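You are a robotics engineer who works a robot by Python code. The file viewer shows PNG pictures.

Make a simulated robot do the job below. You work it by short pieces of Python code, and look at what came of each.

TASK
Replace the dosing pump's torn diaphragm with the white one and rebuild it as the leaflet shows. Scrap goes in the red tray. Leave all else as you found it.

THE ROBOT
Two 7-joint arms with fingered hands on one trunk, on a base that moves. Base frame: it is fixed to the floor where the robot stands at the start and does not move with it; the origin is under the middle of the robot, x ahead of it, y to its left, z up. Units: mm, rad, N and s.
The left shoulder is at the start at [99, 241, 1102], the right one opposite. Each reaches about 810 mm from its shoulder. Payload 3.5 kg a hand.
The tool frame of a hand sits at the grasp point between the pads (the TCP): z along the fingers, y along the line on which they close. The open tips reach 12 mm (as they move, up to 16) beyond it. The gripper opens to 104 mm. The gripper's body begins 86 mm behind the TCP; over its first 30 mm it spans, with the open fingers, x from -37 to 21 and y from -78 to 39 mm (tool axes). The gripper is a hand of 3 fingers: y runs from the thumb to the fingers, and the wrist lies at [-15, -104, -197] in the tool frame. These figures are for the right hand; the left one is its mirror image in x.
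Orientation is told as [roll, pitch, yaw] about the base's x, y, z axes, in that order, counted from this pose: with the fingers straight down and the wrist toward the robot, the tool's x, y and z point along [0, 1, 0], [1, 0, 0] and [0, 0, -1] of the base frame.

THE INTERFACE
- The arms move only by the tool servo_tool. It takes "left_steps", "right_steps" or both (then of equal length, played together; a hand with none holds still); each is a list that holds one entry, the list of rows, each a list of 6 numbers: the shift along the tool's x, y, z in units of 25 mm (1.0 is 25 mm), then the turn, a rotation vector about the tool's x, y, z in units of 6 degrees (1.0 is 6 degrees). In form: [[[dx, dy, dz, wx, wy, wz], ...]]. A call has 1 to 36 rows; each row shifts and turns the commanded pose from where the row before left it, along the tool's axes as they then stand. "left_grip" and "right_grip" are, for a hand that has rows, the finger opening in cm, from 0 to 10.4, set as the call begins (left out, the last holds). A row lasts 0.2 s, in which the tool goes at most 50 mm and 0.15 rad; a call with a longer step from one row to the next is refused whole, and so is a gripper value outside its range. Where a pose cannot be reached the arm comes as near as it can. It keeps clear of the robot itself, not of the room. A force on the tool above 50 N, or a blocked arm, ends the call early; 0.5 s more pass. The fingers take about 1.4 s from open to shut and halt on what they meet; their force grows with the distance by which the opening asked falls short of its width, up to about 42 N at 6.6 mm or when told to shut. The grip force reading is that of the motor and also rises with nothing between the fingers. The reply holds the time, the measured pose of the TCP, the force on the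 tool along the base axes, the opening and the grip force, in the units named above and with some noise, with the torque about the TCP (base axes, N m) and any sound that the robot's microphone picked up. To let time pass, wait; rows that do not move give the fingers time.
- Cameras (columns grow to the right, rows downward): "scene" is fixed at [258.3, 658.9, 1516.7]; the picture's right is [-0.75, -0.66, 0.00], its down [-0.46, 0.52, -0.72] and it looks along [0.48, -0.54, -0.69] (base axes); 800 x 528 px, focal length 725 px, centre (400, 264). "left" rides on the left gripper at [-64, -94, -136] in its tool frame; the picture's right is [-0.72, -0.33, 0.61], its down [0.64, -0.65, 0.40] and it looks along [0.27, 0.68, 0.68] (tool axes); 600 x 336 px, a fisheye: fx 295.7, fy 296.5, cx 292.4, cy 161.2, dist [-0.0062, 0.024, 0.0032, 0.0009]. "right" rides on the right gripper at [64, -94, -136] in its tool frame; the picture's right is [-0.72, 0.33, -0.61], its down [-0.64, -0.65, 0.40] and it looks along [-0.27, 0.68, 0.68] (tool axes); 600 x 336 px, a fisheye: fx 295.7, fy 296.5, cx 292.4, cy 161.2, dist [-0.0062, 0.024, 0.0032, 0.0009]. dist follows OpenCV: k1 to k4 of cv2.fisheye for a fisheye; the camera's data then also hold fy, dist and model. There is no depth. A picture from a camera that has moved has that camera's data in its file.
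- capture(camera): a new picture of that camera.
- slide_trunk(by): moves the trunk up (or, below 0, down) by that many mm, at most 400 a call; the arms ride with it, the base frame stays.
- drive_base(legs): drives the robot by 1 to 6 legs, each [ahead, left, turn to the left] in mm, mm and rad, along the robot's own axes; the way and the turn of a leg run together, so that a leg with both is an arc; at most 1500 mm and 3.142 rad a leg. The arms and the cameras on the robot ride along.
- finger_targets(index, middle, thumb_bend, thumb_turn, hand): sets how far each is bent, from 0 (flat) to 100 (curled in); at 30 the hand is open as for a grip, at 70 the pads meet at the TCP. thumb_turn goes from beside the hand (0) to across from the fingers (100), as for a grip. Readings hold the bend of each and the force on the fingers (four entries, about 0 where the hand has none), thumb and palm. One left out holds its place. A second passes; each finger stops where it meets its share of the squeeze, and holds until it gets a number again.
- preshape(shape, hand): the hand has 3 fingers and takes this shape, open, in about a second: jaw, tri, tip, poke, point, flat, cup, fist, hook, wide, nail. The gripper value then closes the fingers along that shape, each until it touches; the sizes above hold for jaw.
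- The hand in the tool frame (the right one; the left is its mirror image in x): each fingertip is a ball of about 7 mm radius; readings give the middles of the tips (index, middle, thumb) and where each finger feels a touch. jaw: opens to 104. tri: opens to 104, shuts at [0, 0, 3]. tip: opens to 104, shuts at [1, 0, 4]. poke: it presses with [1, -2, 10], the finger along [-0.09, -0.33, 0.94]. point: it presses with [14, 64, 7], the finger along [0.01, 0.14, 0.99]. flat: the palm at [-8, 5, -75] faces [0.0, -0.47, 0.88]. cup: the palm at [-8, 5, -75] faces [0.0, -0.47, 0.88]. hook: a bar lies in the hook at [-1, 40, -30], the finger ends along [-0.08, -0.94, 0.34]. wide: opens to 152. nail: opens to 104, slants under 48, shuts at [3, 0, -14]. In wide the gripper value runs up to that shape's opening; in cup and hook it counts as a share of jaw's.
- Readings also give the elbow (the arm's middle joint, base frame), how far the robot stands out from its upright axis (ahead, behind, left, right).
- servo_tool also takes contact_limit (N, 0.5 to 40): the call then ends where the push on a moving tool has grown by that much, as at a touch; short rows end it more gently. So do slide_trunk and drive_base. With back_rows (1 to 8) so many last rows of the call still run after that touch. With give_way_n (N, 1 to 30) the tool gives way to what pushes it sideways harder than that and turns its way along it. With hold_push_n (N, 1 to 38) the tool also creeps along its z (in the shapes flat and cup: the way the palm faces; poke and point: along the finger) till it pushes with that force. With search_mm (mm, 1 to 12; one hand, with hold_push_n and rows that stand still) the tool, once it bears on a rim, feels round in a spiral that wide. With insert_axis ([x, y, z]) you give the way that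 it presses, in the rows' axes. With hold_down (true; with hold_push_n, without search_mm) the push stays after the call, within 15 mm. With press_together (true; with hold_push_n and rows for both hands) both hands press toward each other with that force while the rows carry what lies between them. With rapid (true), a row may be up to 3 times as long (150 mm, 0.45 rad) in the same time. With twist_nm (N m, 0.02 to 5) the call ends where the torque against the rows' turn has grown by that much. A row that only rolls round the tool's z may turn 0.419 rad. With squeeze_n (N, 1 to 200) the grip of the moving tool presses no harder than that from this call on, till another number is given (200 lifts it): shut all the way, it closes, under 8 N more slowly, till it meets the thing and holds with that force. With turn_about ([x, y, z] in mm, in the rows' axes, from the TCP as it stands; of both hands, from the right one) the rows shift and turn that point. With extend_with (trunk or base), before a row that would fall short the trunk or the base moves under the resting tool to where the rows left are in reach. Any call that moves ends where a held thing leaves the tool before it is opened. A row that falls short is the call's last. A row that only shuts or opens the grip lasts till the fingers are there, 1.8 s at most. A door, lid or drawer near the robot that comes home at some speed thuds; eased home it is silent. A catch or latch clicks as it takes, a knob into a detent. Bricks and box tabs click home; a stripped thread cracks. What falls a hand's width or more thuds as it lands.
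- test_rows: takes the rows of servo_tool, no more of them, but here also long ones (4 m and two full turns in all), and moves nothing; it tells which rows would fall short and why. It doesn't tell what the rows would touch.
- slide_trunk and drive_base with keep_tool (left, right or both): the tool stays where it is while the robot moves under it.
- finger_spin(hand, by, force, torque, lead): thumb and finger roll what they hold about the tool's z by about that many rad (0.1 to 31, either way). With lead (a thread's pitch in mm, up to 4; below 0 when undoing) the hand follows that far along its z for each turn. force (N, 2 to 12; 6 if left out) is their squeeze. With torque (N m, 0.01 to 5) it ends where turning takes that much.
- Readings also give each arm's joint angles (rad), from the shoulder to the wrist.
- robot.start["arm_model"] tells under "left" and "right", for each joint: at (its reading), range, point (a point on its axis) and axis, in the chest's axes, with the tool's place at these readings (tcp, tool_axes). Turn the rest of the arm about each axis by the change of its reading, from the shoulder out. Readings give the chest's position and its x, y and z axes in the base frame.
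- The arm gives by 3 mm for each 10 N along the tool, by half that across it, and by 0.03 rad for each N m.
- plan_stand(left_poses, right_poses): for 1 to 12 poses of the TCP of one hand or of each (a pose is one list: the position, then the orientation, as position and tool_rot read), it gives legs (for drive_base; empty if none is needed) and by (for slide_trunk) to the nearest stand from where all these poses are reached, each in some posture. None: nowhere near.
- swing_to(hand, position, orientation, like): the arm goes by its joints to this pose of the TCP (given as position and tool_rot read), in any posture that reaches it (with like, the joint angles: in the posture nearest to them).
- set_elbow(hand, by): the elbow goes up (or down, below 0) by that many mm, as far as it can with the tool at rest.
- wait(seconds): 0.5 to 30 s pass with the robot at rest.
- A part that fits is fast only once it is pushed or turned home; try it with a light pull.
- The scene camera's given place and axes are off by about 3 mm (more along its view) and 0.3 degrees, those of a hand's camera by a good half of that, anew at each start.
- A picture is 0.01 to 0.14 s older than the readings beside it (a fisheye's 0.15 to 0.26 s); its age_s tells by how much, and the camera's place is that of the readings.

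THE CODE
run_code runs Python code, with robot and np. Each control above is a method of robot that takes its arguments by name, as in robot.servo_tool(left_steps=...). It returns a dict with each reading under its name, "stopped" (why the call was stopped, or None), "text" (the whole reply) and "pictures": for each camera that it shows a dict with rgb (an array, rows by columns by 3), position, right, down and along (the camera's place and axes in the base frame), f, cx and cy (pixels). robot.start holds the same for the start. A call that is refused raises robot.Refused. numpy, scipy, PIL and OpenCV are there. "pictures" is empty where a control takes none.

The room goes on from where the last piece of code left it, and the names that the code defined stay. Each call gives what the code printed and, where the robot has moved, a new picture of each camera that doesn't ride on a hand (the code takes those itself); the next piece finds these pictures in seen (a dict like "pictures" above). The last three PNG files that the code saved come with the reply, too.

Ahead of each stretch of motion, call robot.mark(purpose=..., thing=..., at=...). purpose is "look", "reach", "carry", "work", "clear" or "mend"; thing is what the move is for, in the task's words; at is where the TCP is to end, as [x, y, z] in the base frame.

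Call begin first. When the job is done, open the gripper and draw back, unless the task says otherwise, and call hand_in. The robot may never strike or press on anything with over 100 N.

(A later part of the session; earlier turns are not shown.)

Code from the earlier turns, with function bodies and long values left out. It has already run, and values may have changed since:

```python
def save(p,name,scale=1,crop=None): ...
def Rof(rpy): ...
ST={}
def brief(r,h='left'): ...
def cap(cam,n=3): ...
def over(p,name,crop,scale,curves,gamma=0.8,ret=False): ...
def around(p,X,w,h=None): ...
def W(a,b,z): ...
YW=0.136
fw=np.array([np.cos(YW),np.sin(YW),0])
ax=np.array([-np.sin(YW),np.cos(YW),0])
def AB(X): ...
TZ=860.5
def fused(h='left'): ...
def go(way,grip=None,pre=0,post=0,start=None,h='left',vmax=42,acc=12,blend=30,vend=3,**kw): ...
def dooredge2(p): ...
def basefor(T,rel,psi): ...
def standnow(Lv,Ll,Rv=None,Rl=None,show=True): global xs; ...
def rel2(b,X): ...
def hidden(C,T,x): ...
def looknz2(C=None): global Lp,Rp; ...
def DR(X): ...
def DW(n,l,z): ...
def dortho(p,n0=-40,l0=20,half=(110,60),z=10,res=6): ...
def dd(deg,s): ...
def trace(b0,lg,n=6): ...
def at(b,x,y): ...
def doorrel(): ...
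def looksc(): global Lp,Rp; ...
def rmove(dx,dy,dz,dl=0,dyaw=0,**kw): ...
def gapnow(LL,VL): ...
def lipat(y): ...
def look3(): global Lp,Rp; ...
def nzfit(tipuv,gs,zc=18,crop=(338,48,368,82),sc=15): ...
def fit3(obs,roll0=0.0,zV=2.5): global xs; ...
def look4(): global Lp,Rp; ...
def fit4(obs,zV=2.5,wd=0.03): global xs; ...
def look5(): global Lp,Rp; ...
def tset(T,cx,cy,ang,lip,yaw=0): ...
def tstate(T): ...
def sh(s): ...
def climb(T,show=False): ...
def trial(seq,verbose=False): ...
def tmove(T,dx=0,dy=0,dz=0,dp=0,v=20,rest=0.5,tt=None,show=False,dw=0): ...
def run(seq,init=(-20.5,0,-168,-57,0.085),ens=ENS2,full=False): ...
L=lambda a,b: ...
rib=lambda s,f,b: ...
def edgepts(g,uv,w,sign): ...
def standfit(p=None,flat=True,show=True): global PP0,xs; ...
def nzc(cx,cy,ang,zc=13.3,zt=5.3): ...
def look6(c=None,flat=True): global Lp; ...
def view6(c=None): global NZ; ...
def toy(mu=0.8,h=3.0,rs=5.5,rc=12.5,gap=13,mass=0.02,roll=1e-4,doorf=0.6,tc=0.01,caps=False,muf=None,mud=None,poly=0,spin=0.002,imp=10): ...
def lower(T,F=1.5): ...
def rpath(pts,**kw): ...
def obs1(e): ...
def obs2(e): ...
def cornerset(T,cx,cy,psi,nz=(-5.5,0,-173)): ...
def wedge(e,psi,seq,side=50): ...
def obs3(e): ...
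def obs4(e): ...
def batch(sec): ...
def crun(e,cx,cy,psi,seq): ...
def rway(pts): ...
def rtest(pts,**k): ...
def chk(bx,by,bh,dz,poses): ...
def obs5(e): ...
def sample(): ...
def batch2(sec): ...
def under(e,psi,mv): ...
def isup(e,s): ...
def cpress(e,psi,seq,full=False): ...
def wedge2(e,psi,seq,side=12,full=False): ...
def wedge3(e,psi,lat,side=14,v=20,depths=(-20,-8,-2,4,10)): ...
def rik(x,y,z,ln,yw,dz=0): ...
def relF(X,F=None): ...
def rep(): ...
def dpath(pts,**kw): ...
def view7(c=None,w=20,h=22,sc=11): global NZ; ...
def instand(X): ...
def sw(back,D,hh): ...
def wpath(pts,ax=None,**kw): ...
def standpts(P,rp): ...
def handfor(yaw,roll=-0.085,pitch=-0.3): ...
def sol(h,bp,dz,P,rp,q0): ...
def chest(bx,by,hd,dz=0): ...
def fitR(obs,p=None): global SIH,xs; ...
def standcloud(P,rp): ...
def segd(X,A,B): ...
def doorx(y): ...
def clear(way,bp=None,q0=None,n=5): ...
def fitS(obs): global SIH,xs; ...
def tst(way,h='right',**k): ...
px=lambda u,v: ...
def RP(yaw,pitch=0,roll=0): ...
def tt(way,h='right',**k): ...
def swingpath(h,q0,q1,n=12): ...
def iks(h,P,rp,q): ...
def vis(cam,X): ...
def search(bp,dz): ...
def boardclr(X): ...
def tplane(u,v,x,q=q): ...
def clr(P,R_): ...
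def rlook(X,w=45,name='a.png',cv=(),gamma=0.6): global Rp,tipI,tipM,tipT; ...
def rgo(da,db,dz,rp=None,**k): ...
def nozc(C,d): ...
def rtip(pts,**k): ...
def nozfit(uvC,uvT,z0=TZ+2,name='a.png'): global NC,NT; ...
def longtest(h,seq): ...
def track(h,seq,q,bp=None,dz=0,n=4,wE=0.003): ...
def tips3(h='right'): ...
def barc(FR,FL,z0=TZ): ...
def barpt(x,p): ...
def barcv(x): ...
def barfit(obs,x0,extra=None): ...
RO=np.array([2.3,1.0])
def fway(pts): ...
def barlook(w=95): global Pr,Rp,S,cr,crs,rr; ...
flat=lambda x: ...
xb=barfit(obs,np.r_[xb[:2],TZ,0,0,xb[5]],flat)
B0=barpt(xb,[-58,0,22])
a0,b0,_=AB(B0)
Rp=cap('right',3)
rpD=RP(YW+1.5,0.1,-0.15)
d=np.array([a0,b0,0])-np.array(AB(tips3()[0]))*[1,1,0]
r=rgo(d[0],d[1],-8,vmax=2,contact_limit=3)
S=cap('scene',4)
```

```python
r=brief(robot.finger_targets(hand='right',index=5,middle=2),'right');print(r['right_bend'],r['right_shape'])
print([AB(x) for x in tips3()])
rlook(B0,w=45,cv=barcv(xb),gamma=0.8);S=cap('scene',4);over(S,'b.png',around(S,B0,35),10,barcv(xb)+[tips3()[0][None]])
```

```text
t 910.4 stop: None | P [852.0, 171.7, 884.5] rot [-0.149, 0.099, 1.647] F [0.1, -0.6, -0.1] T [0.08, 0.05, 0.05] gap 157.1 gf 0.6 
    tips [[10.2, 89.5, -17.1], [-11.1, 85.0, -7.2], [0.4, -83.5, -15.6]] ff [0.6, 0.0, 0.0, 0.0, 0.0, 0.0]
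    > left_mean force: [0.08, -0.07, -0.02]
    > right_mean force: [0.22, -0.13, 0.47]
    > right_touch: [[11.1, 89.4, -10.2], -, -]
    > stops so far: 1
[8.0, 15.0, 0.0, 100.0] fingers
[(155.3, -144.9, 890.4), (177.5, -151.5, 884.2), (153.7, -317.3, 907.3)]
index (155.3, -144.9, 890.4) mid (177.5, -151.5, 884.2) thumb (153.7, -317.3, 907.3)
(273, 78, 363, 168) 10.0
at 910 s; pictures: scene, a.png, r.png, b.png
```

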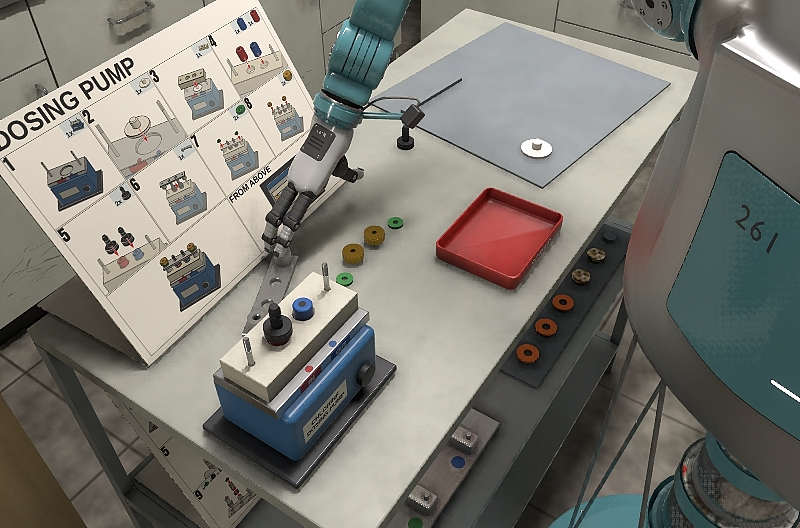

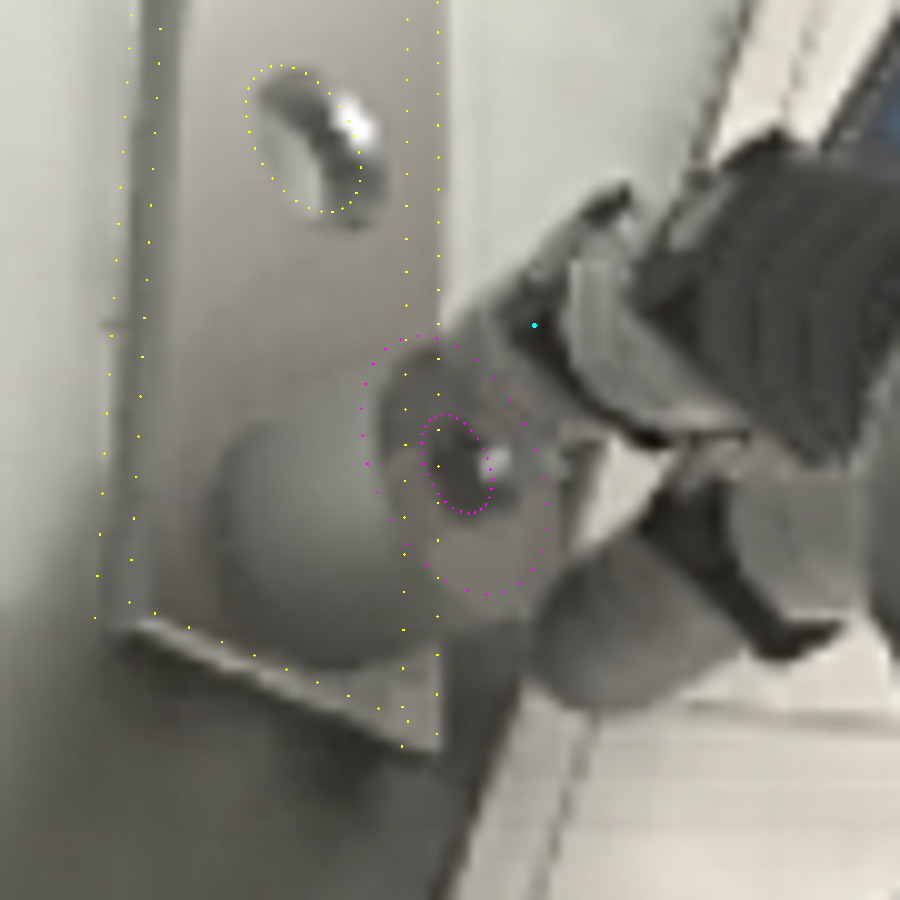

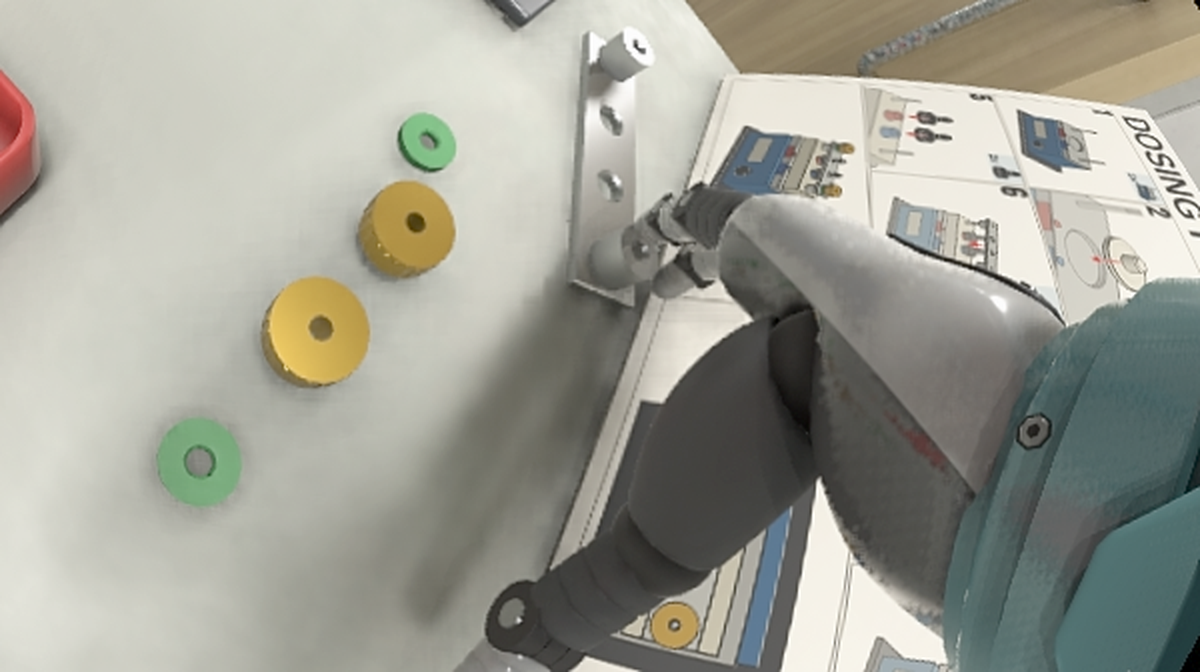

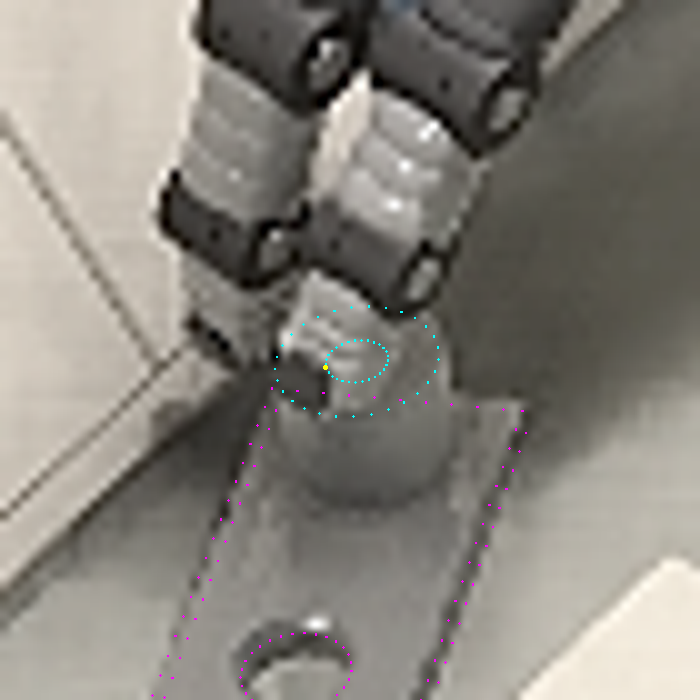

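```python
X=np.array(AB(tips3()[0]))
r=rtip([(159,-155,X[2]-1.5),(161,-215,X[2]-1.5,RP(YW+1.4,0.15,-0.17))],vmax=7,blend=5,hold_push_n=4,post=1)
def barflat(uvs):
    "uvs: [(pic, bar point, pixel)]"
    global xb
    xb=barfit([(p,b,np.array(uv)-0.5-(RO if p['cam']=='right' else 0)) for p,b,uv in uvs],xb,flat)
X=tips3()[0];print([AB(x) for x in tips3()],ST['right_bend'])
rlook(X+ax*40,w=75,gamma=0.8);S=cap('scene',4);crs=around(S,X+ax*50,60);print(crs);over(S,'b.png',crs,7,[X[None]])
```

```text
t 913.7 stop: None | P [861.7, 98.8, 871.6] rot [-0.168, 0.151, 1.544] F [-0.5, -0.4, -0.3] T [-0.01, -0.01, 0.05] gap 163.3 gf 0.6 
    tips [[9.2, 94.0, -21.9], [-10.5, 106.7, -19.7], [0.4, -83.5, -15.6]] ff [0.0, 0.2, 0.0, 0.1, 0.0, 0.0]
    > right_touch: [-, [-16.2, 107.6, -16.4], -]
    > right joints allow a turn about the tool's z of: [0.0, 0.0]
    > stops so far: 1
    rows 13 camP [860.2  98.5 870.4] [-0.1652, 0.1519, 1.5446] q [0.269, 1.868, -1.197, 1.897, -2.339, 0.026, -2.655] elbow [777.2, -106.9, 1323.9]
[(164.7, -212.7, 876.6), (186.4, -203.5, 875.8), (144.4, -387.9, 898.7)] [0.0, 0.0, 0.0, 100.0]
index (164.7, -212.7, 876.6) mid (186.4, -203.5, 875.8) thumb (144.4, -387.9, 898.7)
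(268, -1, 418, 148) 6.0
(222, 189, 342, 309)
at 914 s; pictures: scene, a.png, r.png, b.png
```

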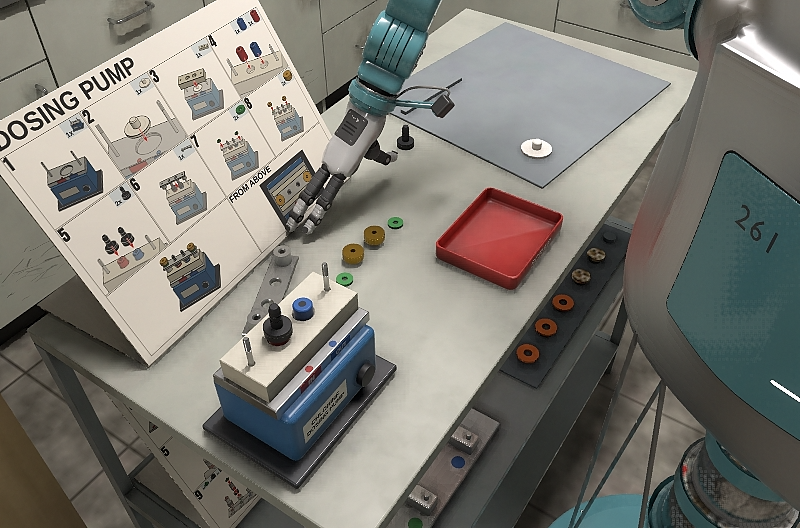

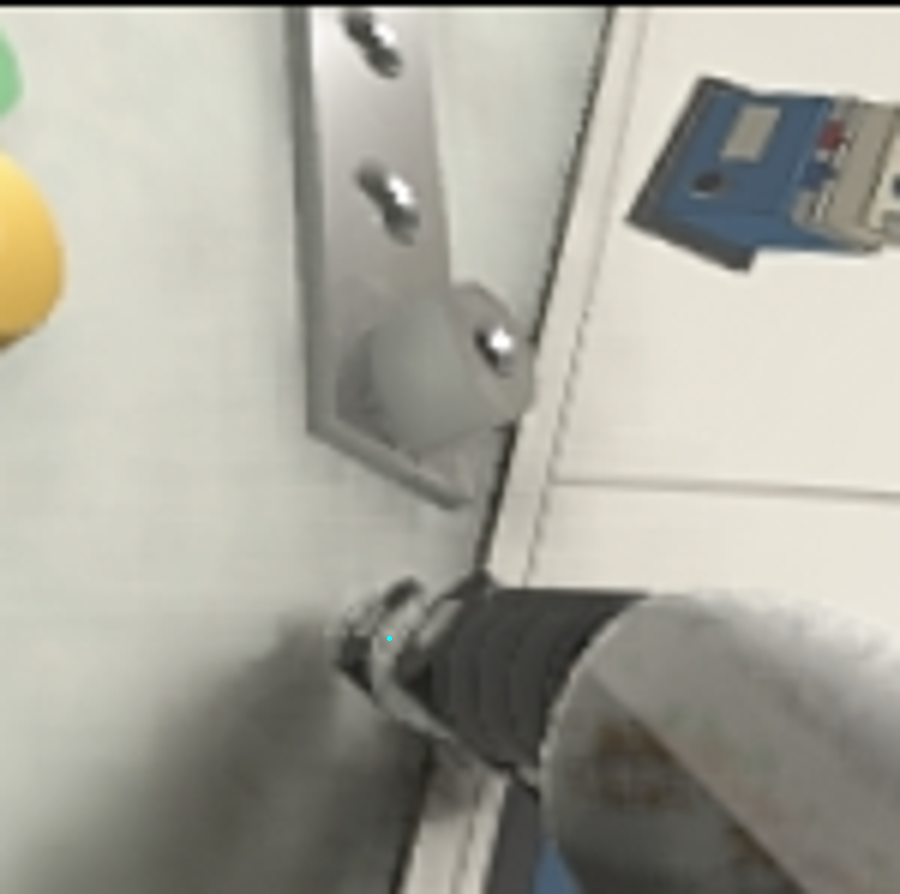

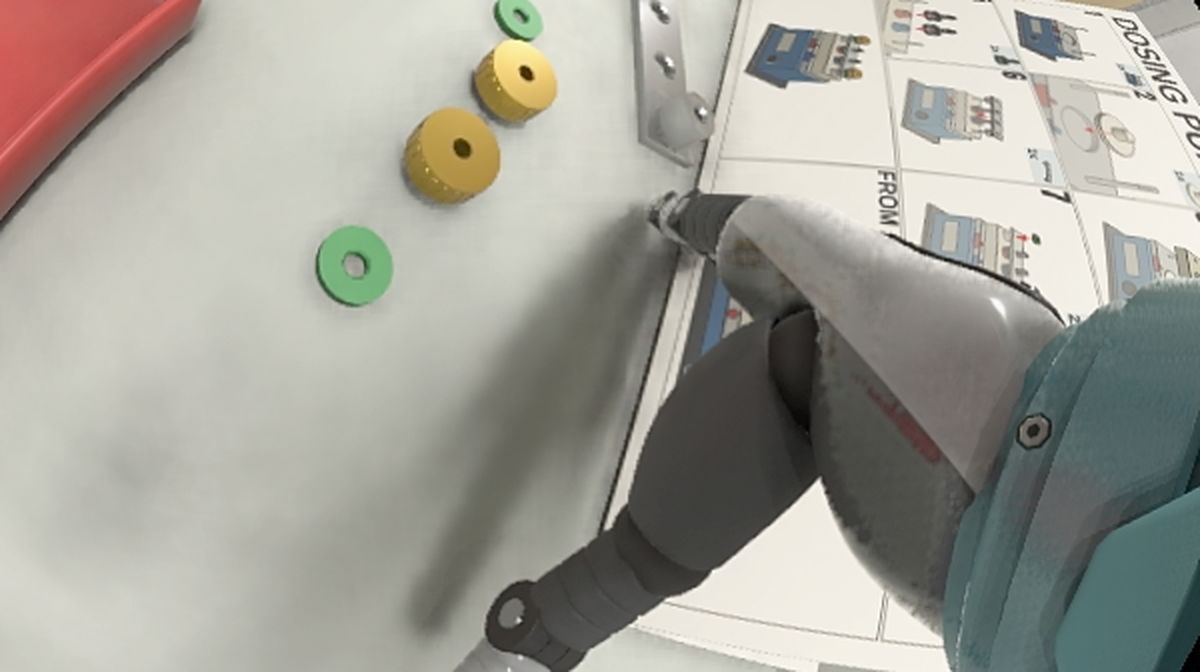

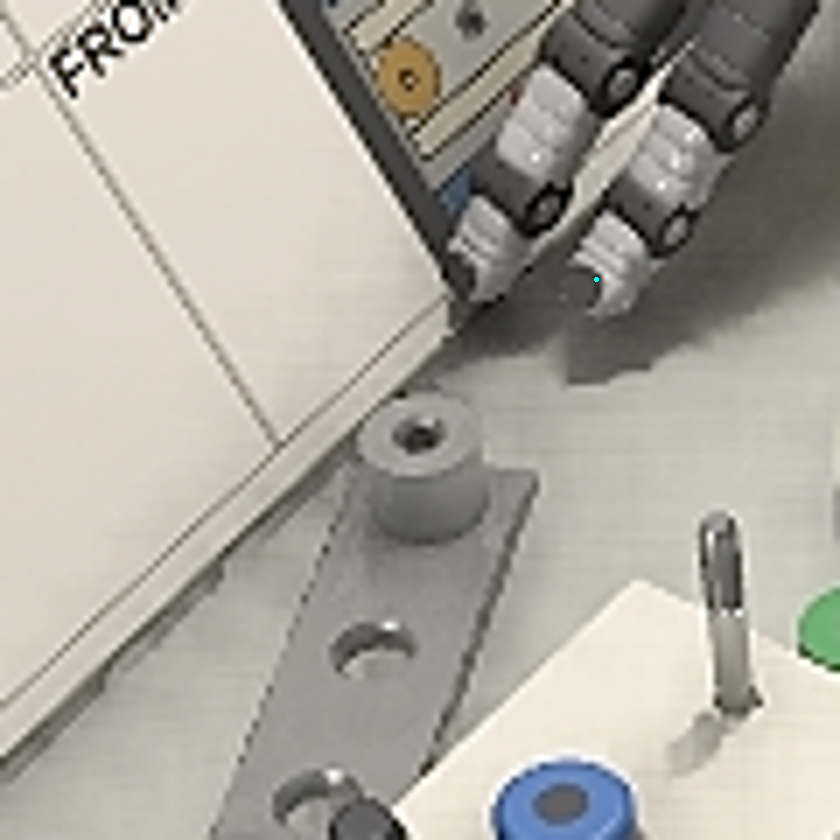

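```python
Pr,rr=fused('right');rpV=RP(YW+1.7,0.12,0);PAIR=np.array([-2.5,37,4.])
Pn=W(156.3,-132,902)-Rof(rpV)@PAIR
r=go([(Pr+[0,0,38]-fw*6,rr),(Pn+[0,0,5],rpV)],grip=6.0,h='right',start=(Pr,rr),vmax=16,acc=5,blend=12,post=3)
print([AB(x) for x in tips3()],r['right_shape'])
rlook(B0,w=55,cv=barcv(xb),gamma=0.8)
```

```text
t 917.2 stop: None | P [836.5, 237.8, 913.6] rot [0.0, 0.12, 1.842] F [0.6, 0.2, -0.5] T [-0.01, 0.01, 0.01] gap 60.3 gf 0.0 
    tips [[5.7, 37.1, 4.2], [-10.3, 37.1, 3.9], [0.1, -38.1, 3.3]] ff [0.0, 0.0, 0.0, 0.0, 0.1, 0.0]
    > left_mean force: [-0.13, 0.06, 0.19]
    > right_mean force: [0.18, -0.16, -0.24]
    > right joints allow a turn about the tool's z of: [2.094, -1.047]
    > stops so far: 1
    rows 14 camP [835.4 237.1 913.6] [-0.0014, 0.1204, 1.8436] q [-0.754, 2.311, -0.349, 1.682, -2.339, -0.447, -2.243] elbow [772.6, 71.9, 1365.5]
[(145.8, -133.1, 905.0), (161.7, -131.0, 905.3), (160.9, -206.3, 914.9)] wide
index (145.8, -133.1, 905.0) mid (161.7, -131.0, 905.3) thumb (160.9, -206.3, 914.9)
(215, 156, 325, 266) 8.181818181818182
at 917 s; pictures: scene, a.png, r.png
```

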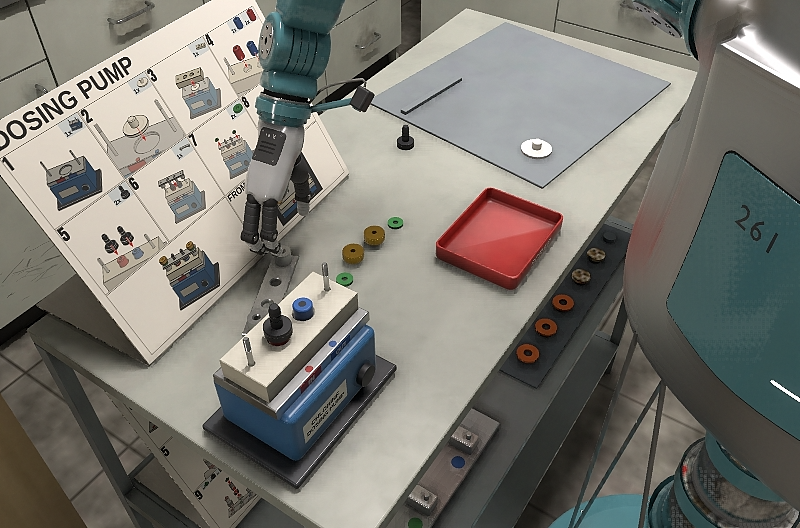

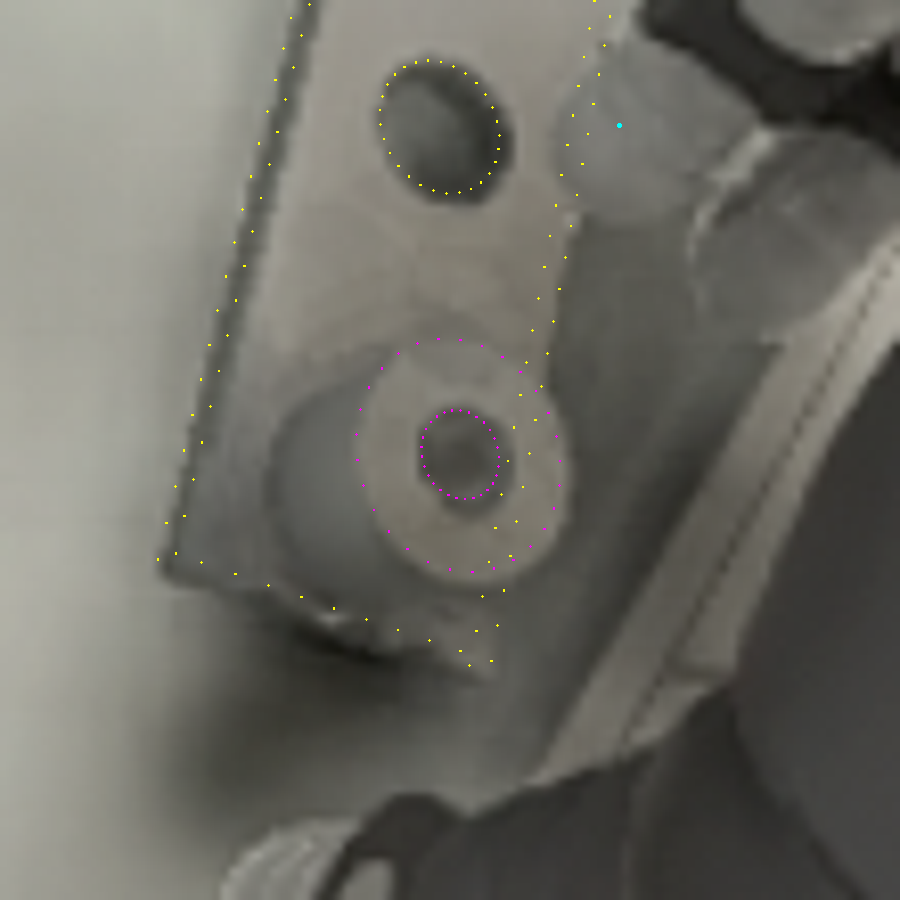

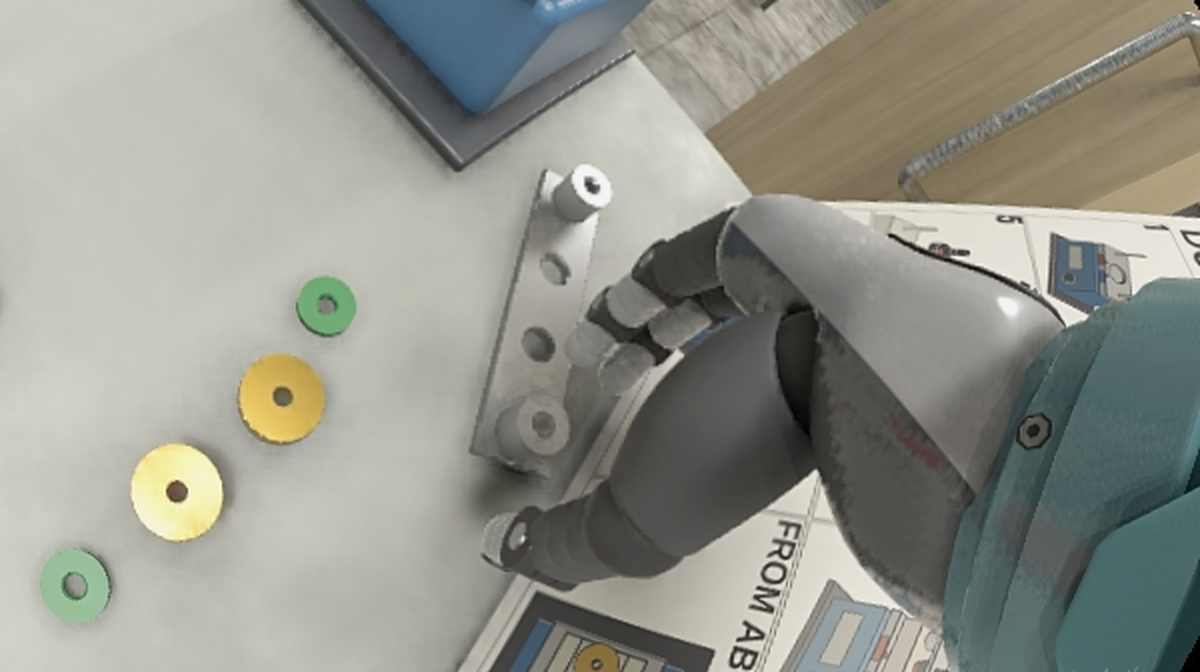

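```python
def pway(pts): return [(W(a,b,z)-Rof(RP(YW+yw,pt,0))@PAIR,RP(YW+yw,pt,0)) for a,b,z,yw,pt in pts]
Pr,rr=fused('right')
way=pway([(155.5,-132,877,1.7,0.12),(158,-150,877,1.68,0.12),(159,-200,877,1.57,0.12)])
r=go(way,h='right',start=(Pr,rr),vmax=9,acc=4,vend=1.5,blend=[3,10],post=3)
X=np.mean(tips3()[:2],0);print([AB(x) for x in tips3()])
rlook(X+ax*10,w=75,gamma=0.8)
```

```text
t 920.9 stop: None | P [847.5, 172.4, 887.2] rot [0.003, 0.121, 1.714] F [-0.2, 0.6, 0.7] T [0.01, 0.01, 0.03] gap 59.8 gf 0.1 
    tips [[6.4, 35.9, 3.1], [-10.3, 37.1, 3.9], [0.1, -38.1, 3.3]] ff [0.3, 0.1, 0.0, 0.0, 0.0, 0.1]
    > left_mean force: [-0.26, -0.13, 0.03]
    > right_mean force: [-0.55, 0.56, -0.09]
    > right joints allow a turn about the tool's z of: [0.349, -1.047]
    > stops so far: 1
    rows 13 camP [847.  172.3 885.8] [0.0038, 0.1233, 1.7173] q [-0.639, 2.117, -0.483, 1.73, -2.327, -0.367, -2.356] elbow [786.6, 16.7, 1346.7]
[(151.5, -199.3, 879.1), (168.2, -198.2, 878.1), (157.9, -272.7, 887.9)]
index (151.5, -199.3, 879.1) mid (168.2, -198.2, 878.1) thumb (157.9, -272.7, 887.9)
(229, 92, 379, 242) 6.0
at 921 s; pictures: scene, a.png, r.png
```

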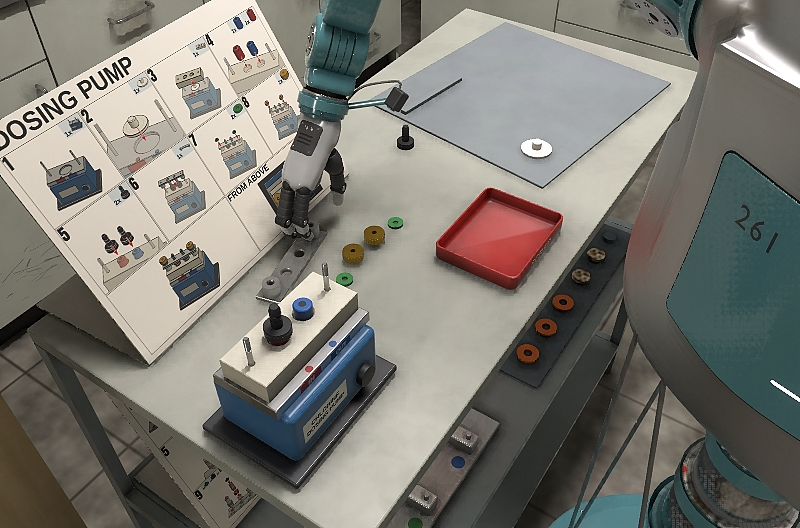

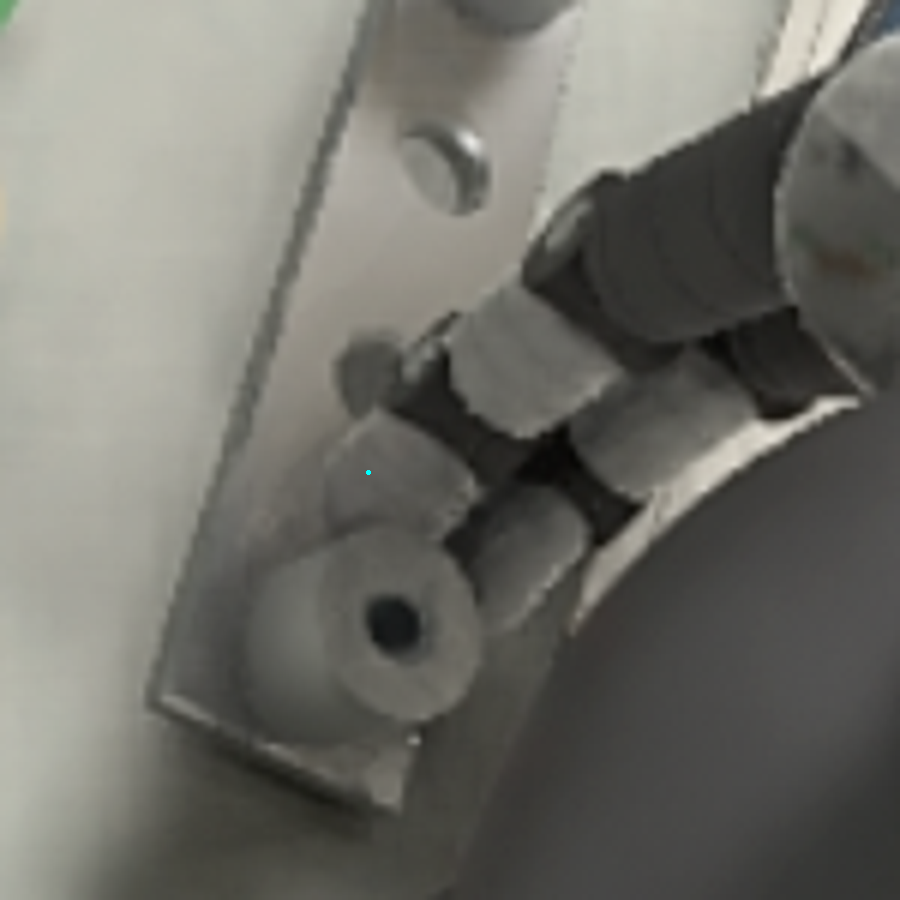

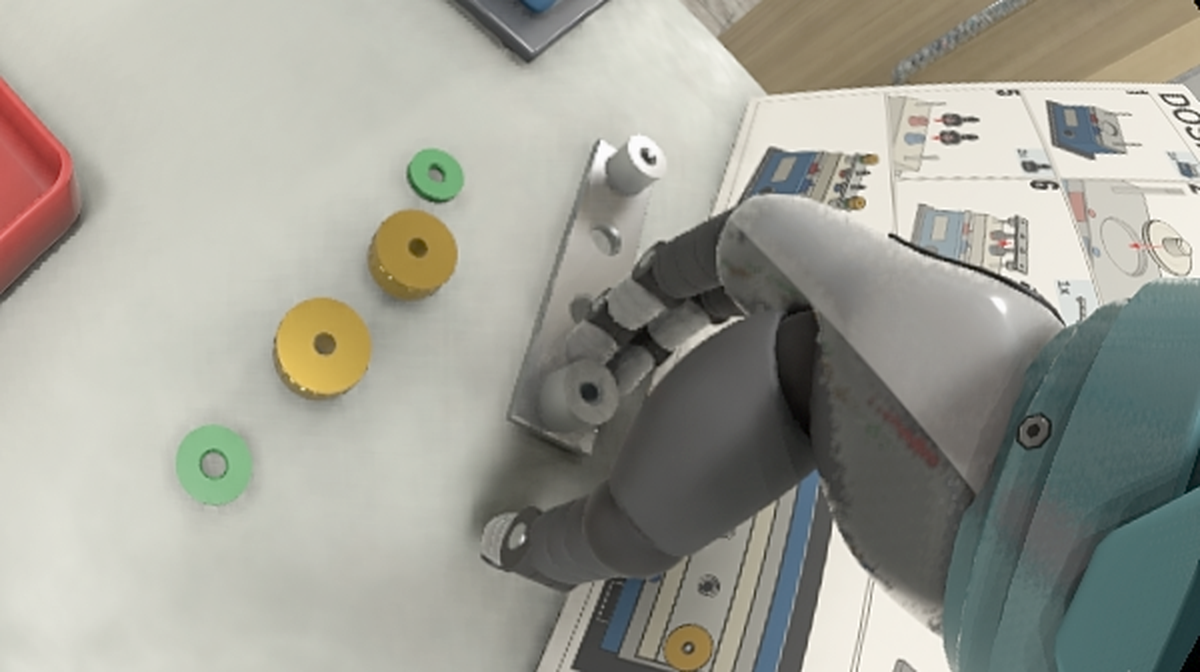

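```python
Pr,rr=fused('right')
way=pway([(152,-270,876.5,1.5,0.12),(133,-345,876.5,1.42,0.12),(125,-400,876.5,1.52,0.12),(126,-440,876.5,1.57,0.12)])
r=go(way,h='right',start=(Pr,rr),vmax=14,acc=4,vend=1.5,blend=25,post=2)
X=np.mean(tips3()[:2],0);print([AB(x) for x in tips3()])
rlook(X+ax*10,w=75,gamma=0.8);S=cap('scene',4);crs=around(S,X+ax*40,60);print(crs);over(S,'b.png',crs,7,[X[None]])
```

```text
t 925.6 stop: None | P [851.0, -72.3, 884.5] rot [-0.003, 0.117, 1.717] F [0.1, 0.7, 0.8] T [0.02, 0.0, 0.02] gap 61.3 gf 0.1 
    tips [[6.2, 37.0, 4.2], [-10.3, 37.1, 3.9], [0.1, -38.1, 3.3]] ff [0.5, 0.7, 0.1, 0.1, 0.0, 0.0]
    > left_mean force: [0.15, -0.16, 0.59]
    > right_mean force: [-0.27, 0.72, 0.64]
    > right_touch: [[4.3, 32.6, 4.9], [-8.3, 31.0, 4.9], -]
    > right joints allow a turn about the tool's z of: [0.524, -0.873]
    > stops so far: 1
    rows 21 camP [849.  -72.3 884.5] [-0.0034, 0.1146, 1.717] q [-0.166, 1.97, -1.464, 1.644, -2.234, -0.833, -2.852] elbow [775.2, -76.6, 1344.3]
[(119.3, -440.7, 876.0), (135.8, -440.6, 876.4), (125.5, -515.2, 885.6)]
index (119.3, -440.7, 876.0) mid (135.8, -440.6, 876.4) thumb (125.5, -515.2, 885.6)
(228, 93, 378, 243) 6.0
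(345, 107, 465, 227)
at 926 s; pictures: scene, a.png, r.png, b.png
```

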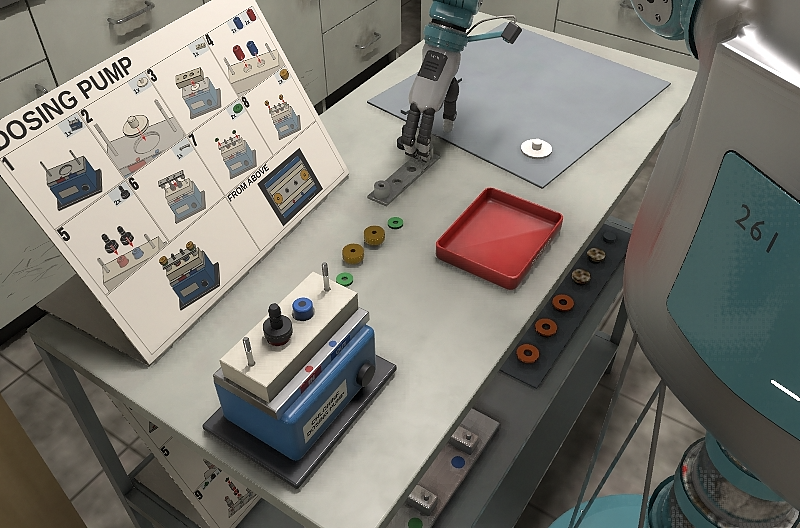

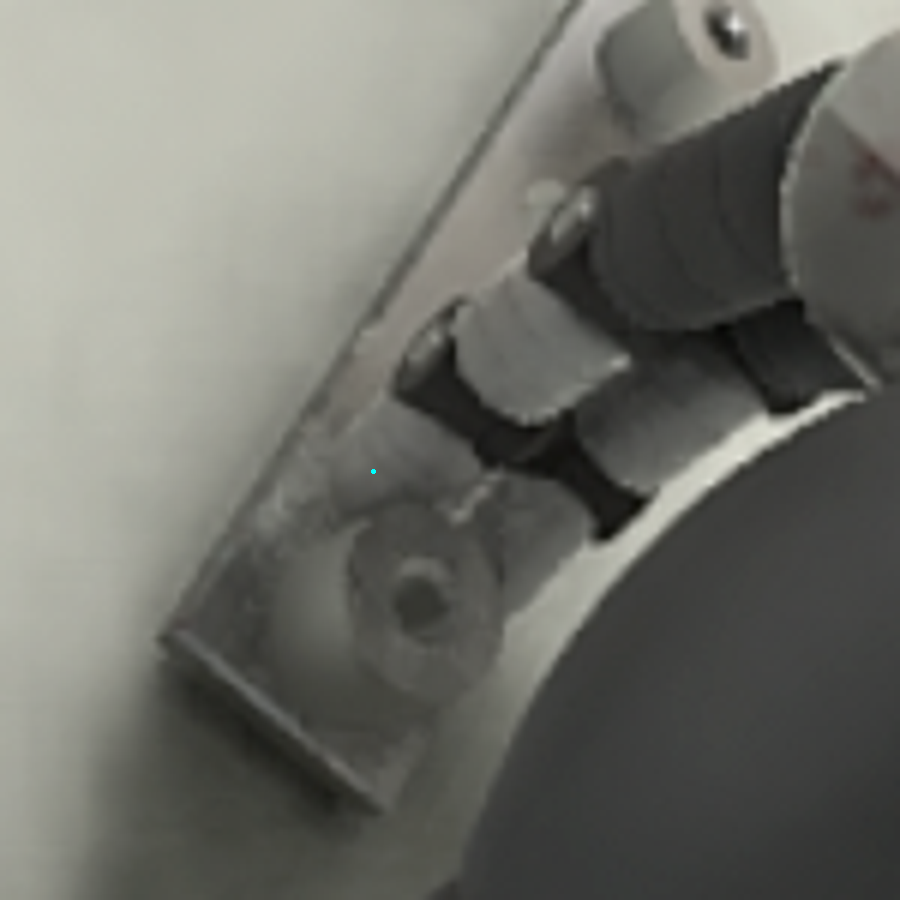

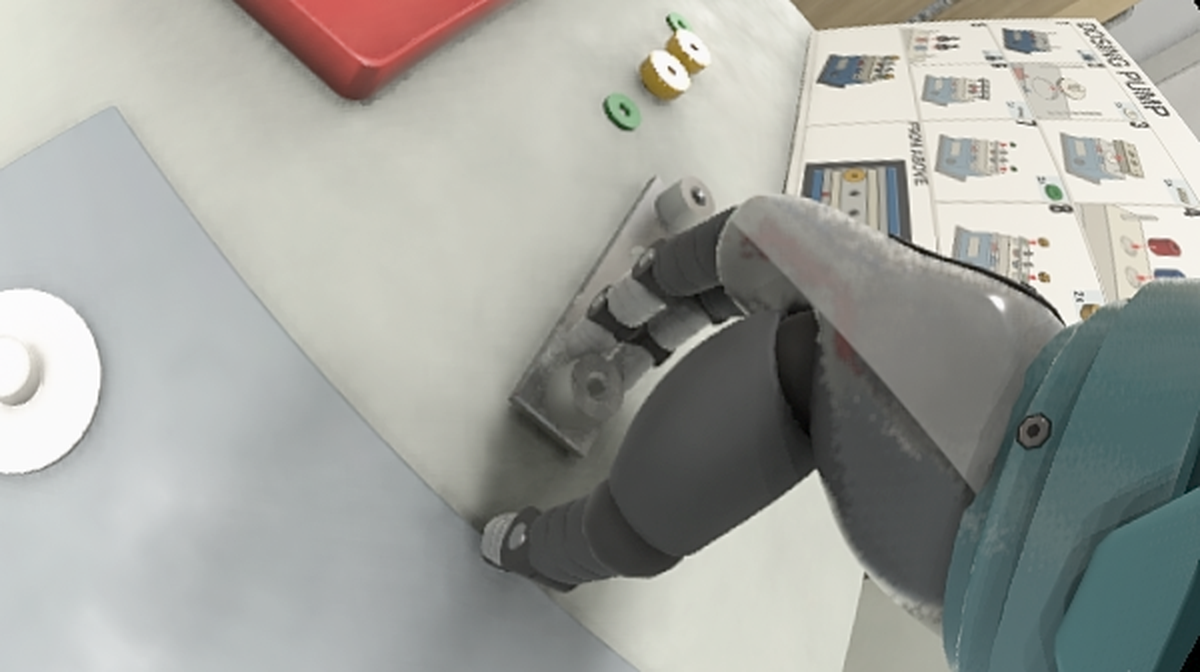

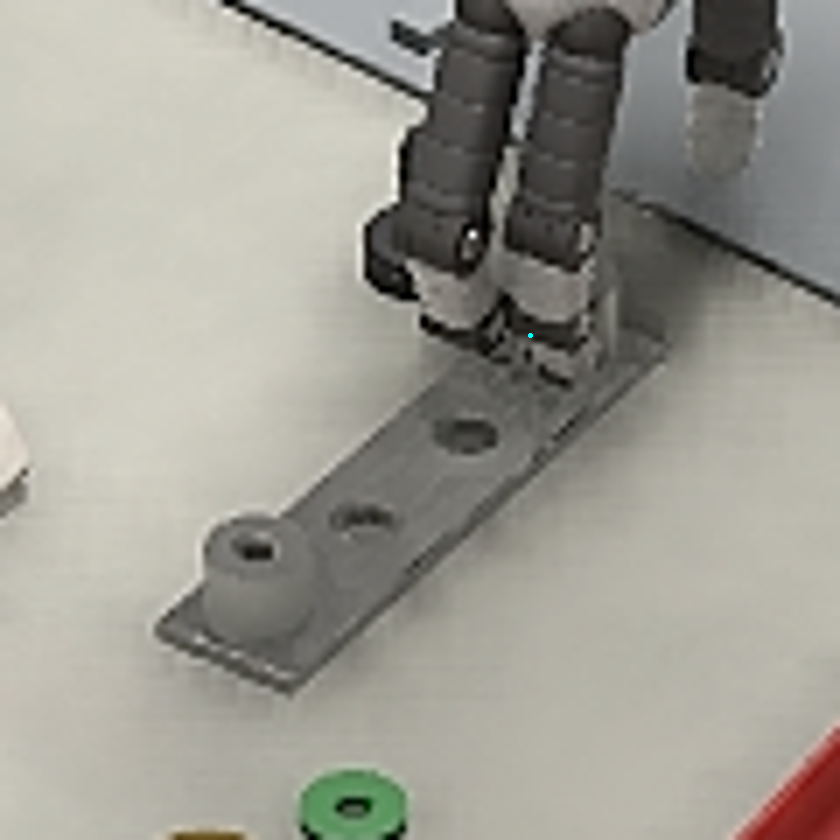

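```python
xb=np.r_[W(130,-397,TZ),0,0,YW+1.57]
barflat([(S,[58,0,22],(345+253/7,107+548/7)),(S,[19,0,4],(345+365/7,107+520/7)),(S,[-19,0,4],(345+466/7,107+436/7)),(Rp,[58,0,22],(228+727/6,93+30/6)),(Rp,[-58,0,22],(228+421/6,93+598/6)),(Rp,[-70,17,4],(228+162/6,93+637/6))])
print('bores',AB(barpt(xb,[-58,0,22])),AB(barpt(xb,[58,0,22])))
WG=np.array([-1.5,0,-9.])
def barroll(th,lift=0,x=None):
    "centre of the feet's axis at height 15 with the bar tipped by th about its edge nearest to me"
    x=xb if x is None else x;y,z=-17,15;return barpt(x,[0,17+y*np.cos(th)+z*np.sin(th),-y*np.sin(th)+z*np.cos(th)+lift])
def wpose(th,ro,lift=0):
    rp=RP(xb[5],0,ro);return (barroll(th,lift)-Rof(rp)@WG,rp)
sq=[wpose(0,0.3,30),wpose(0,0.3),wpose(0.4,-0.1),wpose(0.8,-0.5),wpose(1.15,-0.85),wpose(1.45,-0.85)]
for P,rp in sq: print(AB(P),'cam',AB(P+Rof(rp)@[64,-94,-136]),'wrist',AB(P+Rof(rp)@[-15,-104,-197]))
track('right',sq,ST['right_joint angles'],dz=153);longtest('right',sq)
```

```text
centre (128.5, -397.9, 860.5) roll -0.00 pitch -0.00 yaw(rel) 1.55 res [ 0.7  0.1  0.5  0.3  0.5 -0.4 -0.   0.4 -0.6  1.3  1.4 -1.5 -0.1 -0.1 -0.1]
corners [(143.9, -468.3, 860.5), (109.9, -467.5, 860.4), (147.1, -328.3, 860.5), (113.1, -327.5, 860.5)]
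bores (127.2, -455.9, 882.5) (129.8, -339.9, 882.5)
(124.4, -397.8, 897.3) cam (101.3, -491.3, 1046.2) wrist (194.6, -503.5, 1081.1)
(124.4, -397.8, 867.3) cam (101.3, -491.3, 1016.2) wrist (194.6, -503.5, 1051.1)
(120.7, -397.7, 871.8) cam (41.4, -490.0, 1000.7) wrist (113.6, -501.6, 1069.3)
(115.6, -397.6, 874.5) cam (-7.9, -488.8, 963.2) wrist (32.0, -499.7, 1054.6)
(110.5, -397.5, 875.0) cam (-36.0, -488.2, 916.7) wrist (-29.9, -498.3, 1016.3)
(104.4, -397.4, 872.1) cam (-42.1, -488.1, 913.8) wrist (-36.0, -498.2, 1013.4)
(124.4, -397.8, 897.3) err 0.0 [-0.49  1.96 -1.05  1.48 -2.41 -1.06 -2.36] margin 0.45 elbow (71.3, -439.2, 1323.9)
(124.4, -397.8, 867.3) err 0.0 [-0.57  1.87 -0.94  1.41 -2.45 -1.02 -2.35] margin 0.42 elbow (73.3, -449.0, 1297.3)
(120.7, -397.7, 871.8) err 0.0 [ 0.61  1.96 -1.8   1.81 -2.47 -0.47 -2.79] margin 0.21 elbow (18.6, -537.5, 1330.3)
(115.6, -397.6, 874.5) err 2.2 [ 1.51  2.31 -2.33  2.06 -2.86 -0.04 -3.  ] margin 0.0 elbow (-94.9, -634.6, 1264.8)
(110.5, -397.5, 875.0) err 67.5 [ 1.52  2.34 -2.27  2.12 -2.86  0.08 -3.  ] margin 0.0 elbow (-100.9, -637.0, 1266.4)
(104.4, -397.4, 872.1) err 69.9 [ 1.52  2.34 -2.29  2.13 -2.86  0.08 -3.  ] margin 0.0 elbow (-101.8, -637.4, 1266.0)
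10 right hand would fall short: row 8, 9, 10 (row 8: joint 5, 7 at its end (1 is at the shoulder); short by 4.0 mm and 0.192 rad; another posture of the arm reaches the last pose; with extend_with the robot looks for a place from which the rows are in reach)
at 926 s; pictures: scene
```

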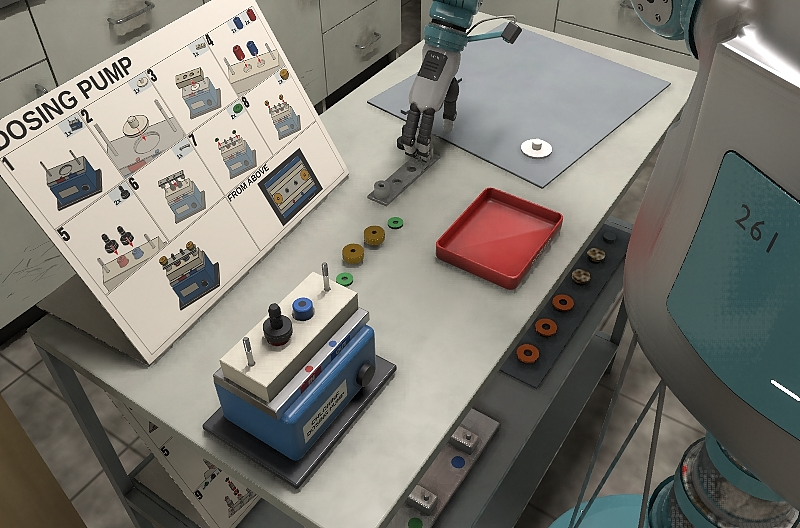

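```python
c0=barpt(xb,[0,0,15.5]);YB=xb[5]
def wp(a,b,z,ro,yw=None): rp=RP(YB if yw is None else YW+yw,0,ro);return (W(a,b,z)-Rof(rp)@WG,rp)
a_,b_,z_=AB(c0)
sq=[wp(a_,b_,z_+32,-0.4),wp(a_,b_,z_,-0.4),wp(a_,b_,z_+14,-0.4),wp(90,b_,z_+16,0.3),wp(55,b_,z_+12,0.95),wp(62,b_,z_+2,0.95)]
for P,rp in sq: print(AB(P),'wrist',AB(P+Rof(rp)@[-15,-104,-197]))
track('right',sq,ST['right_joint angles'],dz=153);longtest('right',sq)
```

```text
(130.6, -397.9, 899.1) wrist (65.4, -500.5, 1086.4)
(130.6, -397.9, 867.1) wrist (65.4, -500.5, 1054.4)
(130.6, -397.9, 881.1) wrist (65.4, -500.5, 1068.4)
(85.9, -397.8, 883.8) wrist (156.1, -503.4, 1067.6)
(46.8, -397.7, 884.0) wrist (213.4, -505.5, 986.4)
(53.8, -397.7, 874.0) wrist (220.4, -505.5, 976.4)
(130.6, -397.9, 899.1) err 0.0 [ 1.23  2.21 -2.12  2.03 -2.72 -0.15 -2.92] margin 0.08 elbow (-60.2, -611.8, 1310.9)
(130.6, -397.9, 867.1) err 0.0 [ 1.39  2.18 -2.28  1.96 -2.75 -0.13 -2.95] margin 0.05 elbow (-56.7, -614.5, 1279.4)
(130.6, -397.9, 881.1) err 0.0 [ 1.32  2.19 -2.21  1.99 -2.73 -0.14 -2.94] margin 0.05 elbow (-58.1, -613.7, 1293.1)
(85.9, -397.8, 883.8) err 0.0 [-0.37  1.94 -1.15  1.63 -2.4  -0.94 -2.47] margin 0.16 elbow (66.5, -451.3, 1327.6)
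(46.8, -397.7, 884.0) err 8.3 [-1.15  1.67 -0.22  1.17 -2.86 -1.44 -1.74] margin 0.0 elbow (66.8, -472.7, 1236.7)
(53.8, -397.7, 874.0) err 16.2 [-1.15  1.66 -0.22  1.17 -2.86 -1.41 -1.75] margin 0.0 elbow (66.4, -473.6, 1236.3)
11 right hand would fall short: row 10, 11 (row 10: joint 1, 5 at its end (1 is at the shoulder); short by 3.0 mm and 0.052 rad; another posture of the arm reaches the last pose; with extend_with the robot looks for a place from which the rows are in reach)
at 926 s; pictures: scene
```

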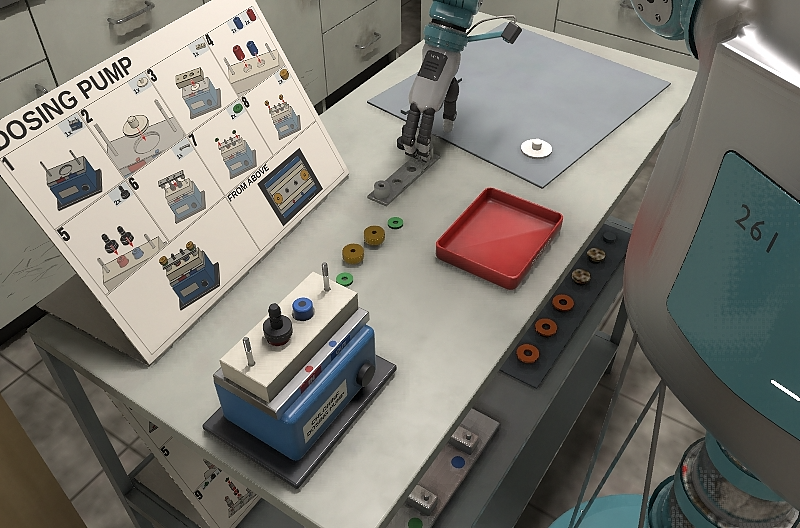

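```python
sq=[wp(a_,b_,z_+32,-0.35),wp(a_,b_,z_,-0.35),wp(a_,b_,z_+14,-0.35),wp(95,-400,z_+16,0.3,1.42),wp(58,-405,z_+12,1.0,1.22),wp(66,-408,z_+2,1.0,1.22)]
for P,rp in sq[-2:]: print(AB(P),'wrist',AB(P+Rof(rp)@[-15,-104,-197]),'body',[AB(P+Rof(rp)@[-37,y,z]) for y in (-78,39) for z in (-86,-116)])
track('right',sq,ST['right_joint angles'],dz=153);longtest('right',sq)
```

```text
(50.1, -402.1, 884.4) wrist (177.7, -559.5, 978.2) body [(110.1, -507.1, 899.7), (133.8, -515.8, 915.9), (150.3, -397.2, 899.7), (174.0, -405.9, 915.9)]
(58.1, -405.1, 874.4) wrist (185.7, -562.5, 968.2) body [(118.1, -510.1, 889.7), (141.8, -518.8, 905.9), (158.3, -400.2, 889.7), (182.0, -408.9, 905.9)]
(130.2, -397.9, 899.0) err 0.0 [ 1.13  2.18 -2.06  2.   -2.67 -0.2  -2.89] margin 0.11 elbow (-46.7, -600.8, 1321.2)
(130.2, -397.9, 867.0) err 0.0 [ 1.3   2.13 -2.23  1.93 -2.7  -0.18 -2.92] margin 0.08 elbow (-42.8, -604.4, 1289.7)
(130.2, -397.9, 881.0) err 0.0 [ 1.22  2.15 -2.15  1.96 -2.69 -0.18 -2.91] margin 0.08 elbow (-44.4, -603.3, 1303.4)
(91.0, -399.4, 883.8) err 0.0 [-0.26  1.93 -1.25  1.65 -2.33 -0.91 -2.44] margin 0.19 elbow (62.0, -462.4, 1329.4)
(50.1, -402.1, 884.4) err 0.0 [ 0.01  1.55 -1.46  1.13 -2.64 -1.47 -1.69] margin 0.23 elbow (52.6, -499.0, 1220.9)
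(58.1, -405.1, 874.4) err 0.0 [ 0.23  1.49 -1.69  1.03 -2.62 -1.51 -1.68] margin 0.23 elbow (52.0, -495.1, 1204.4)
11 every row is in reach
at 926 s; pictures: scene
```

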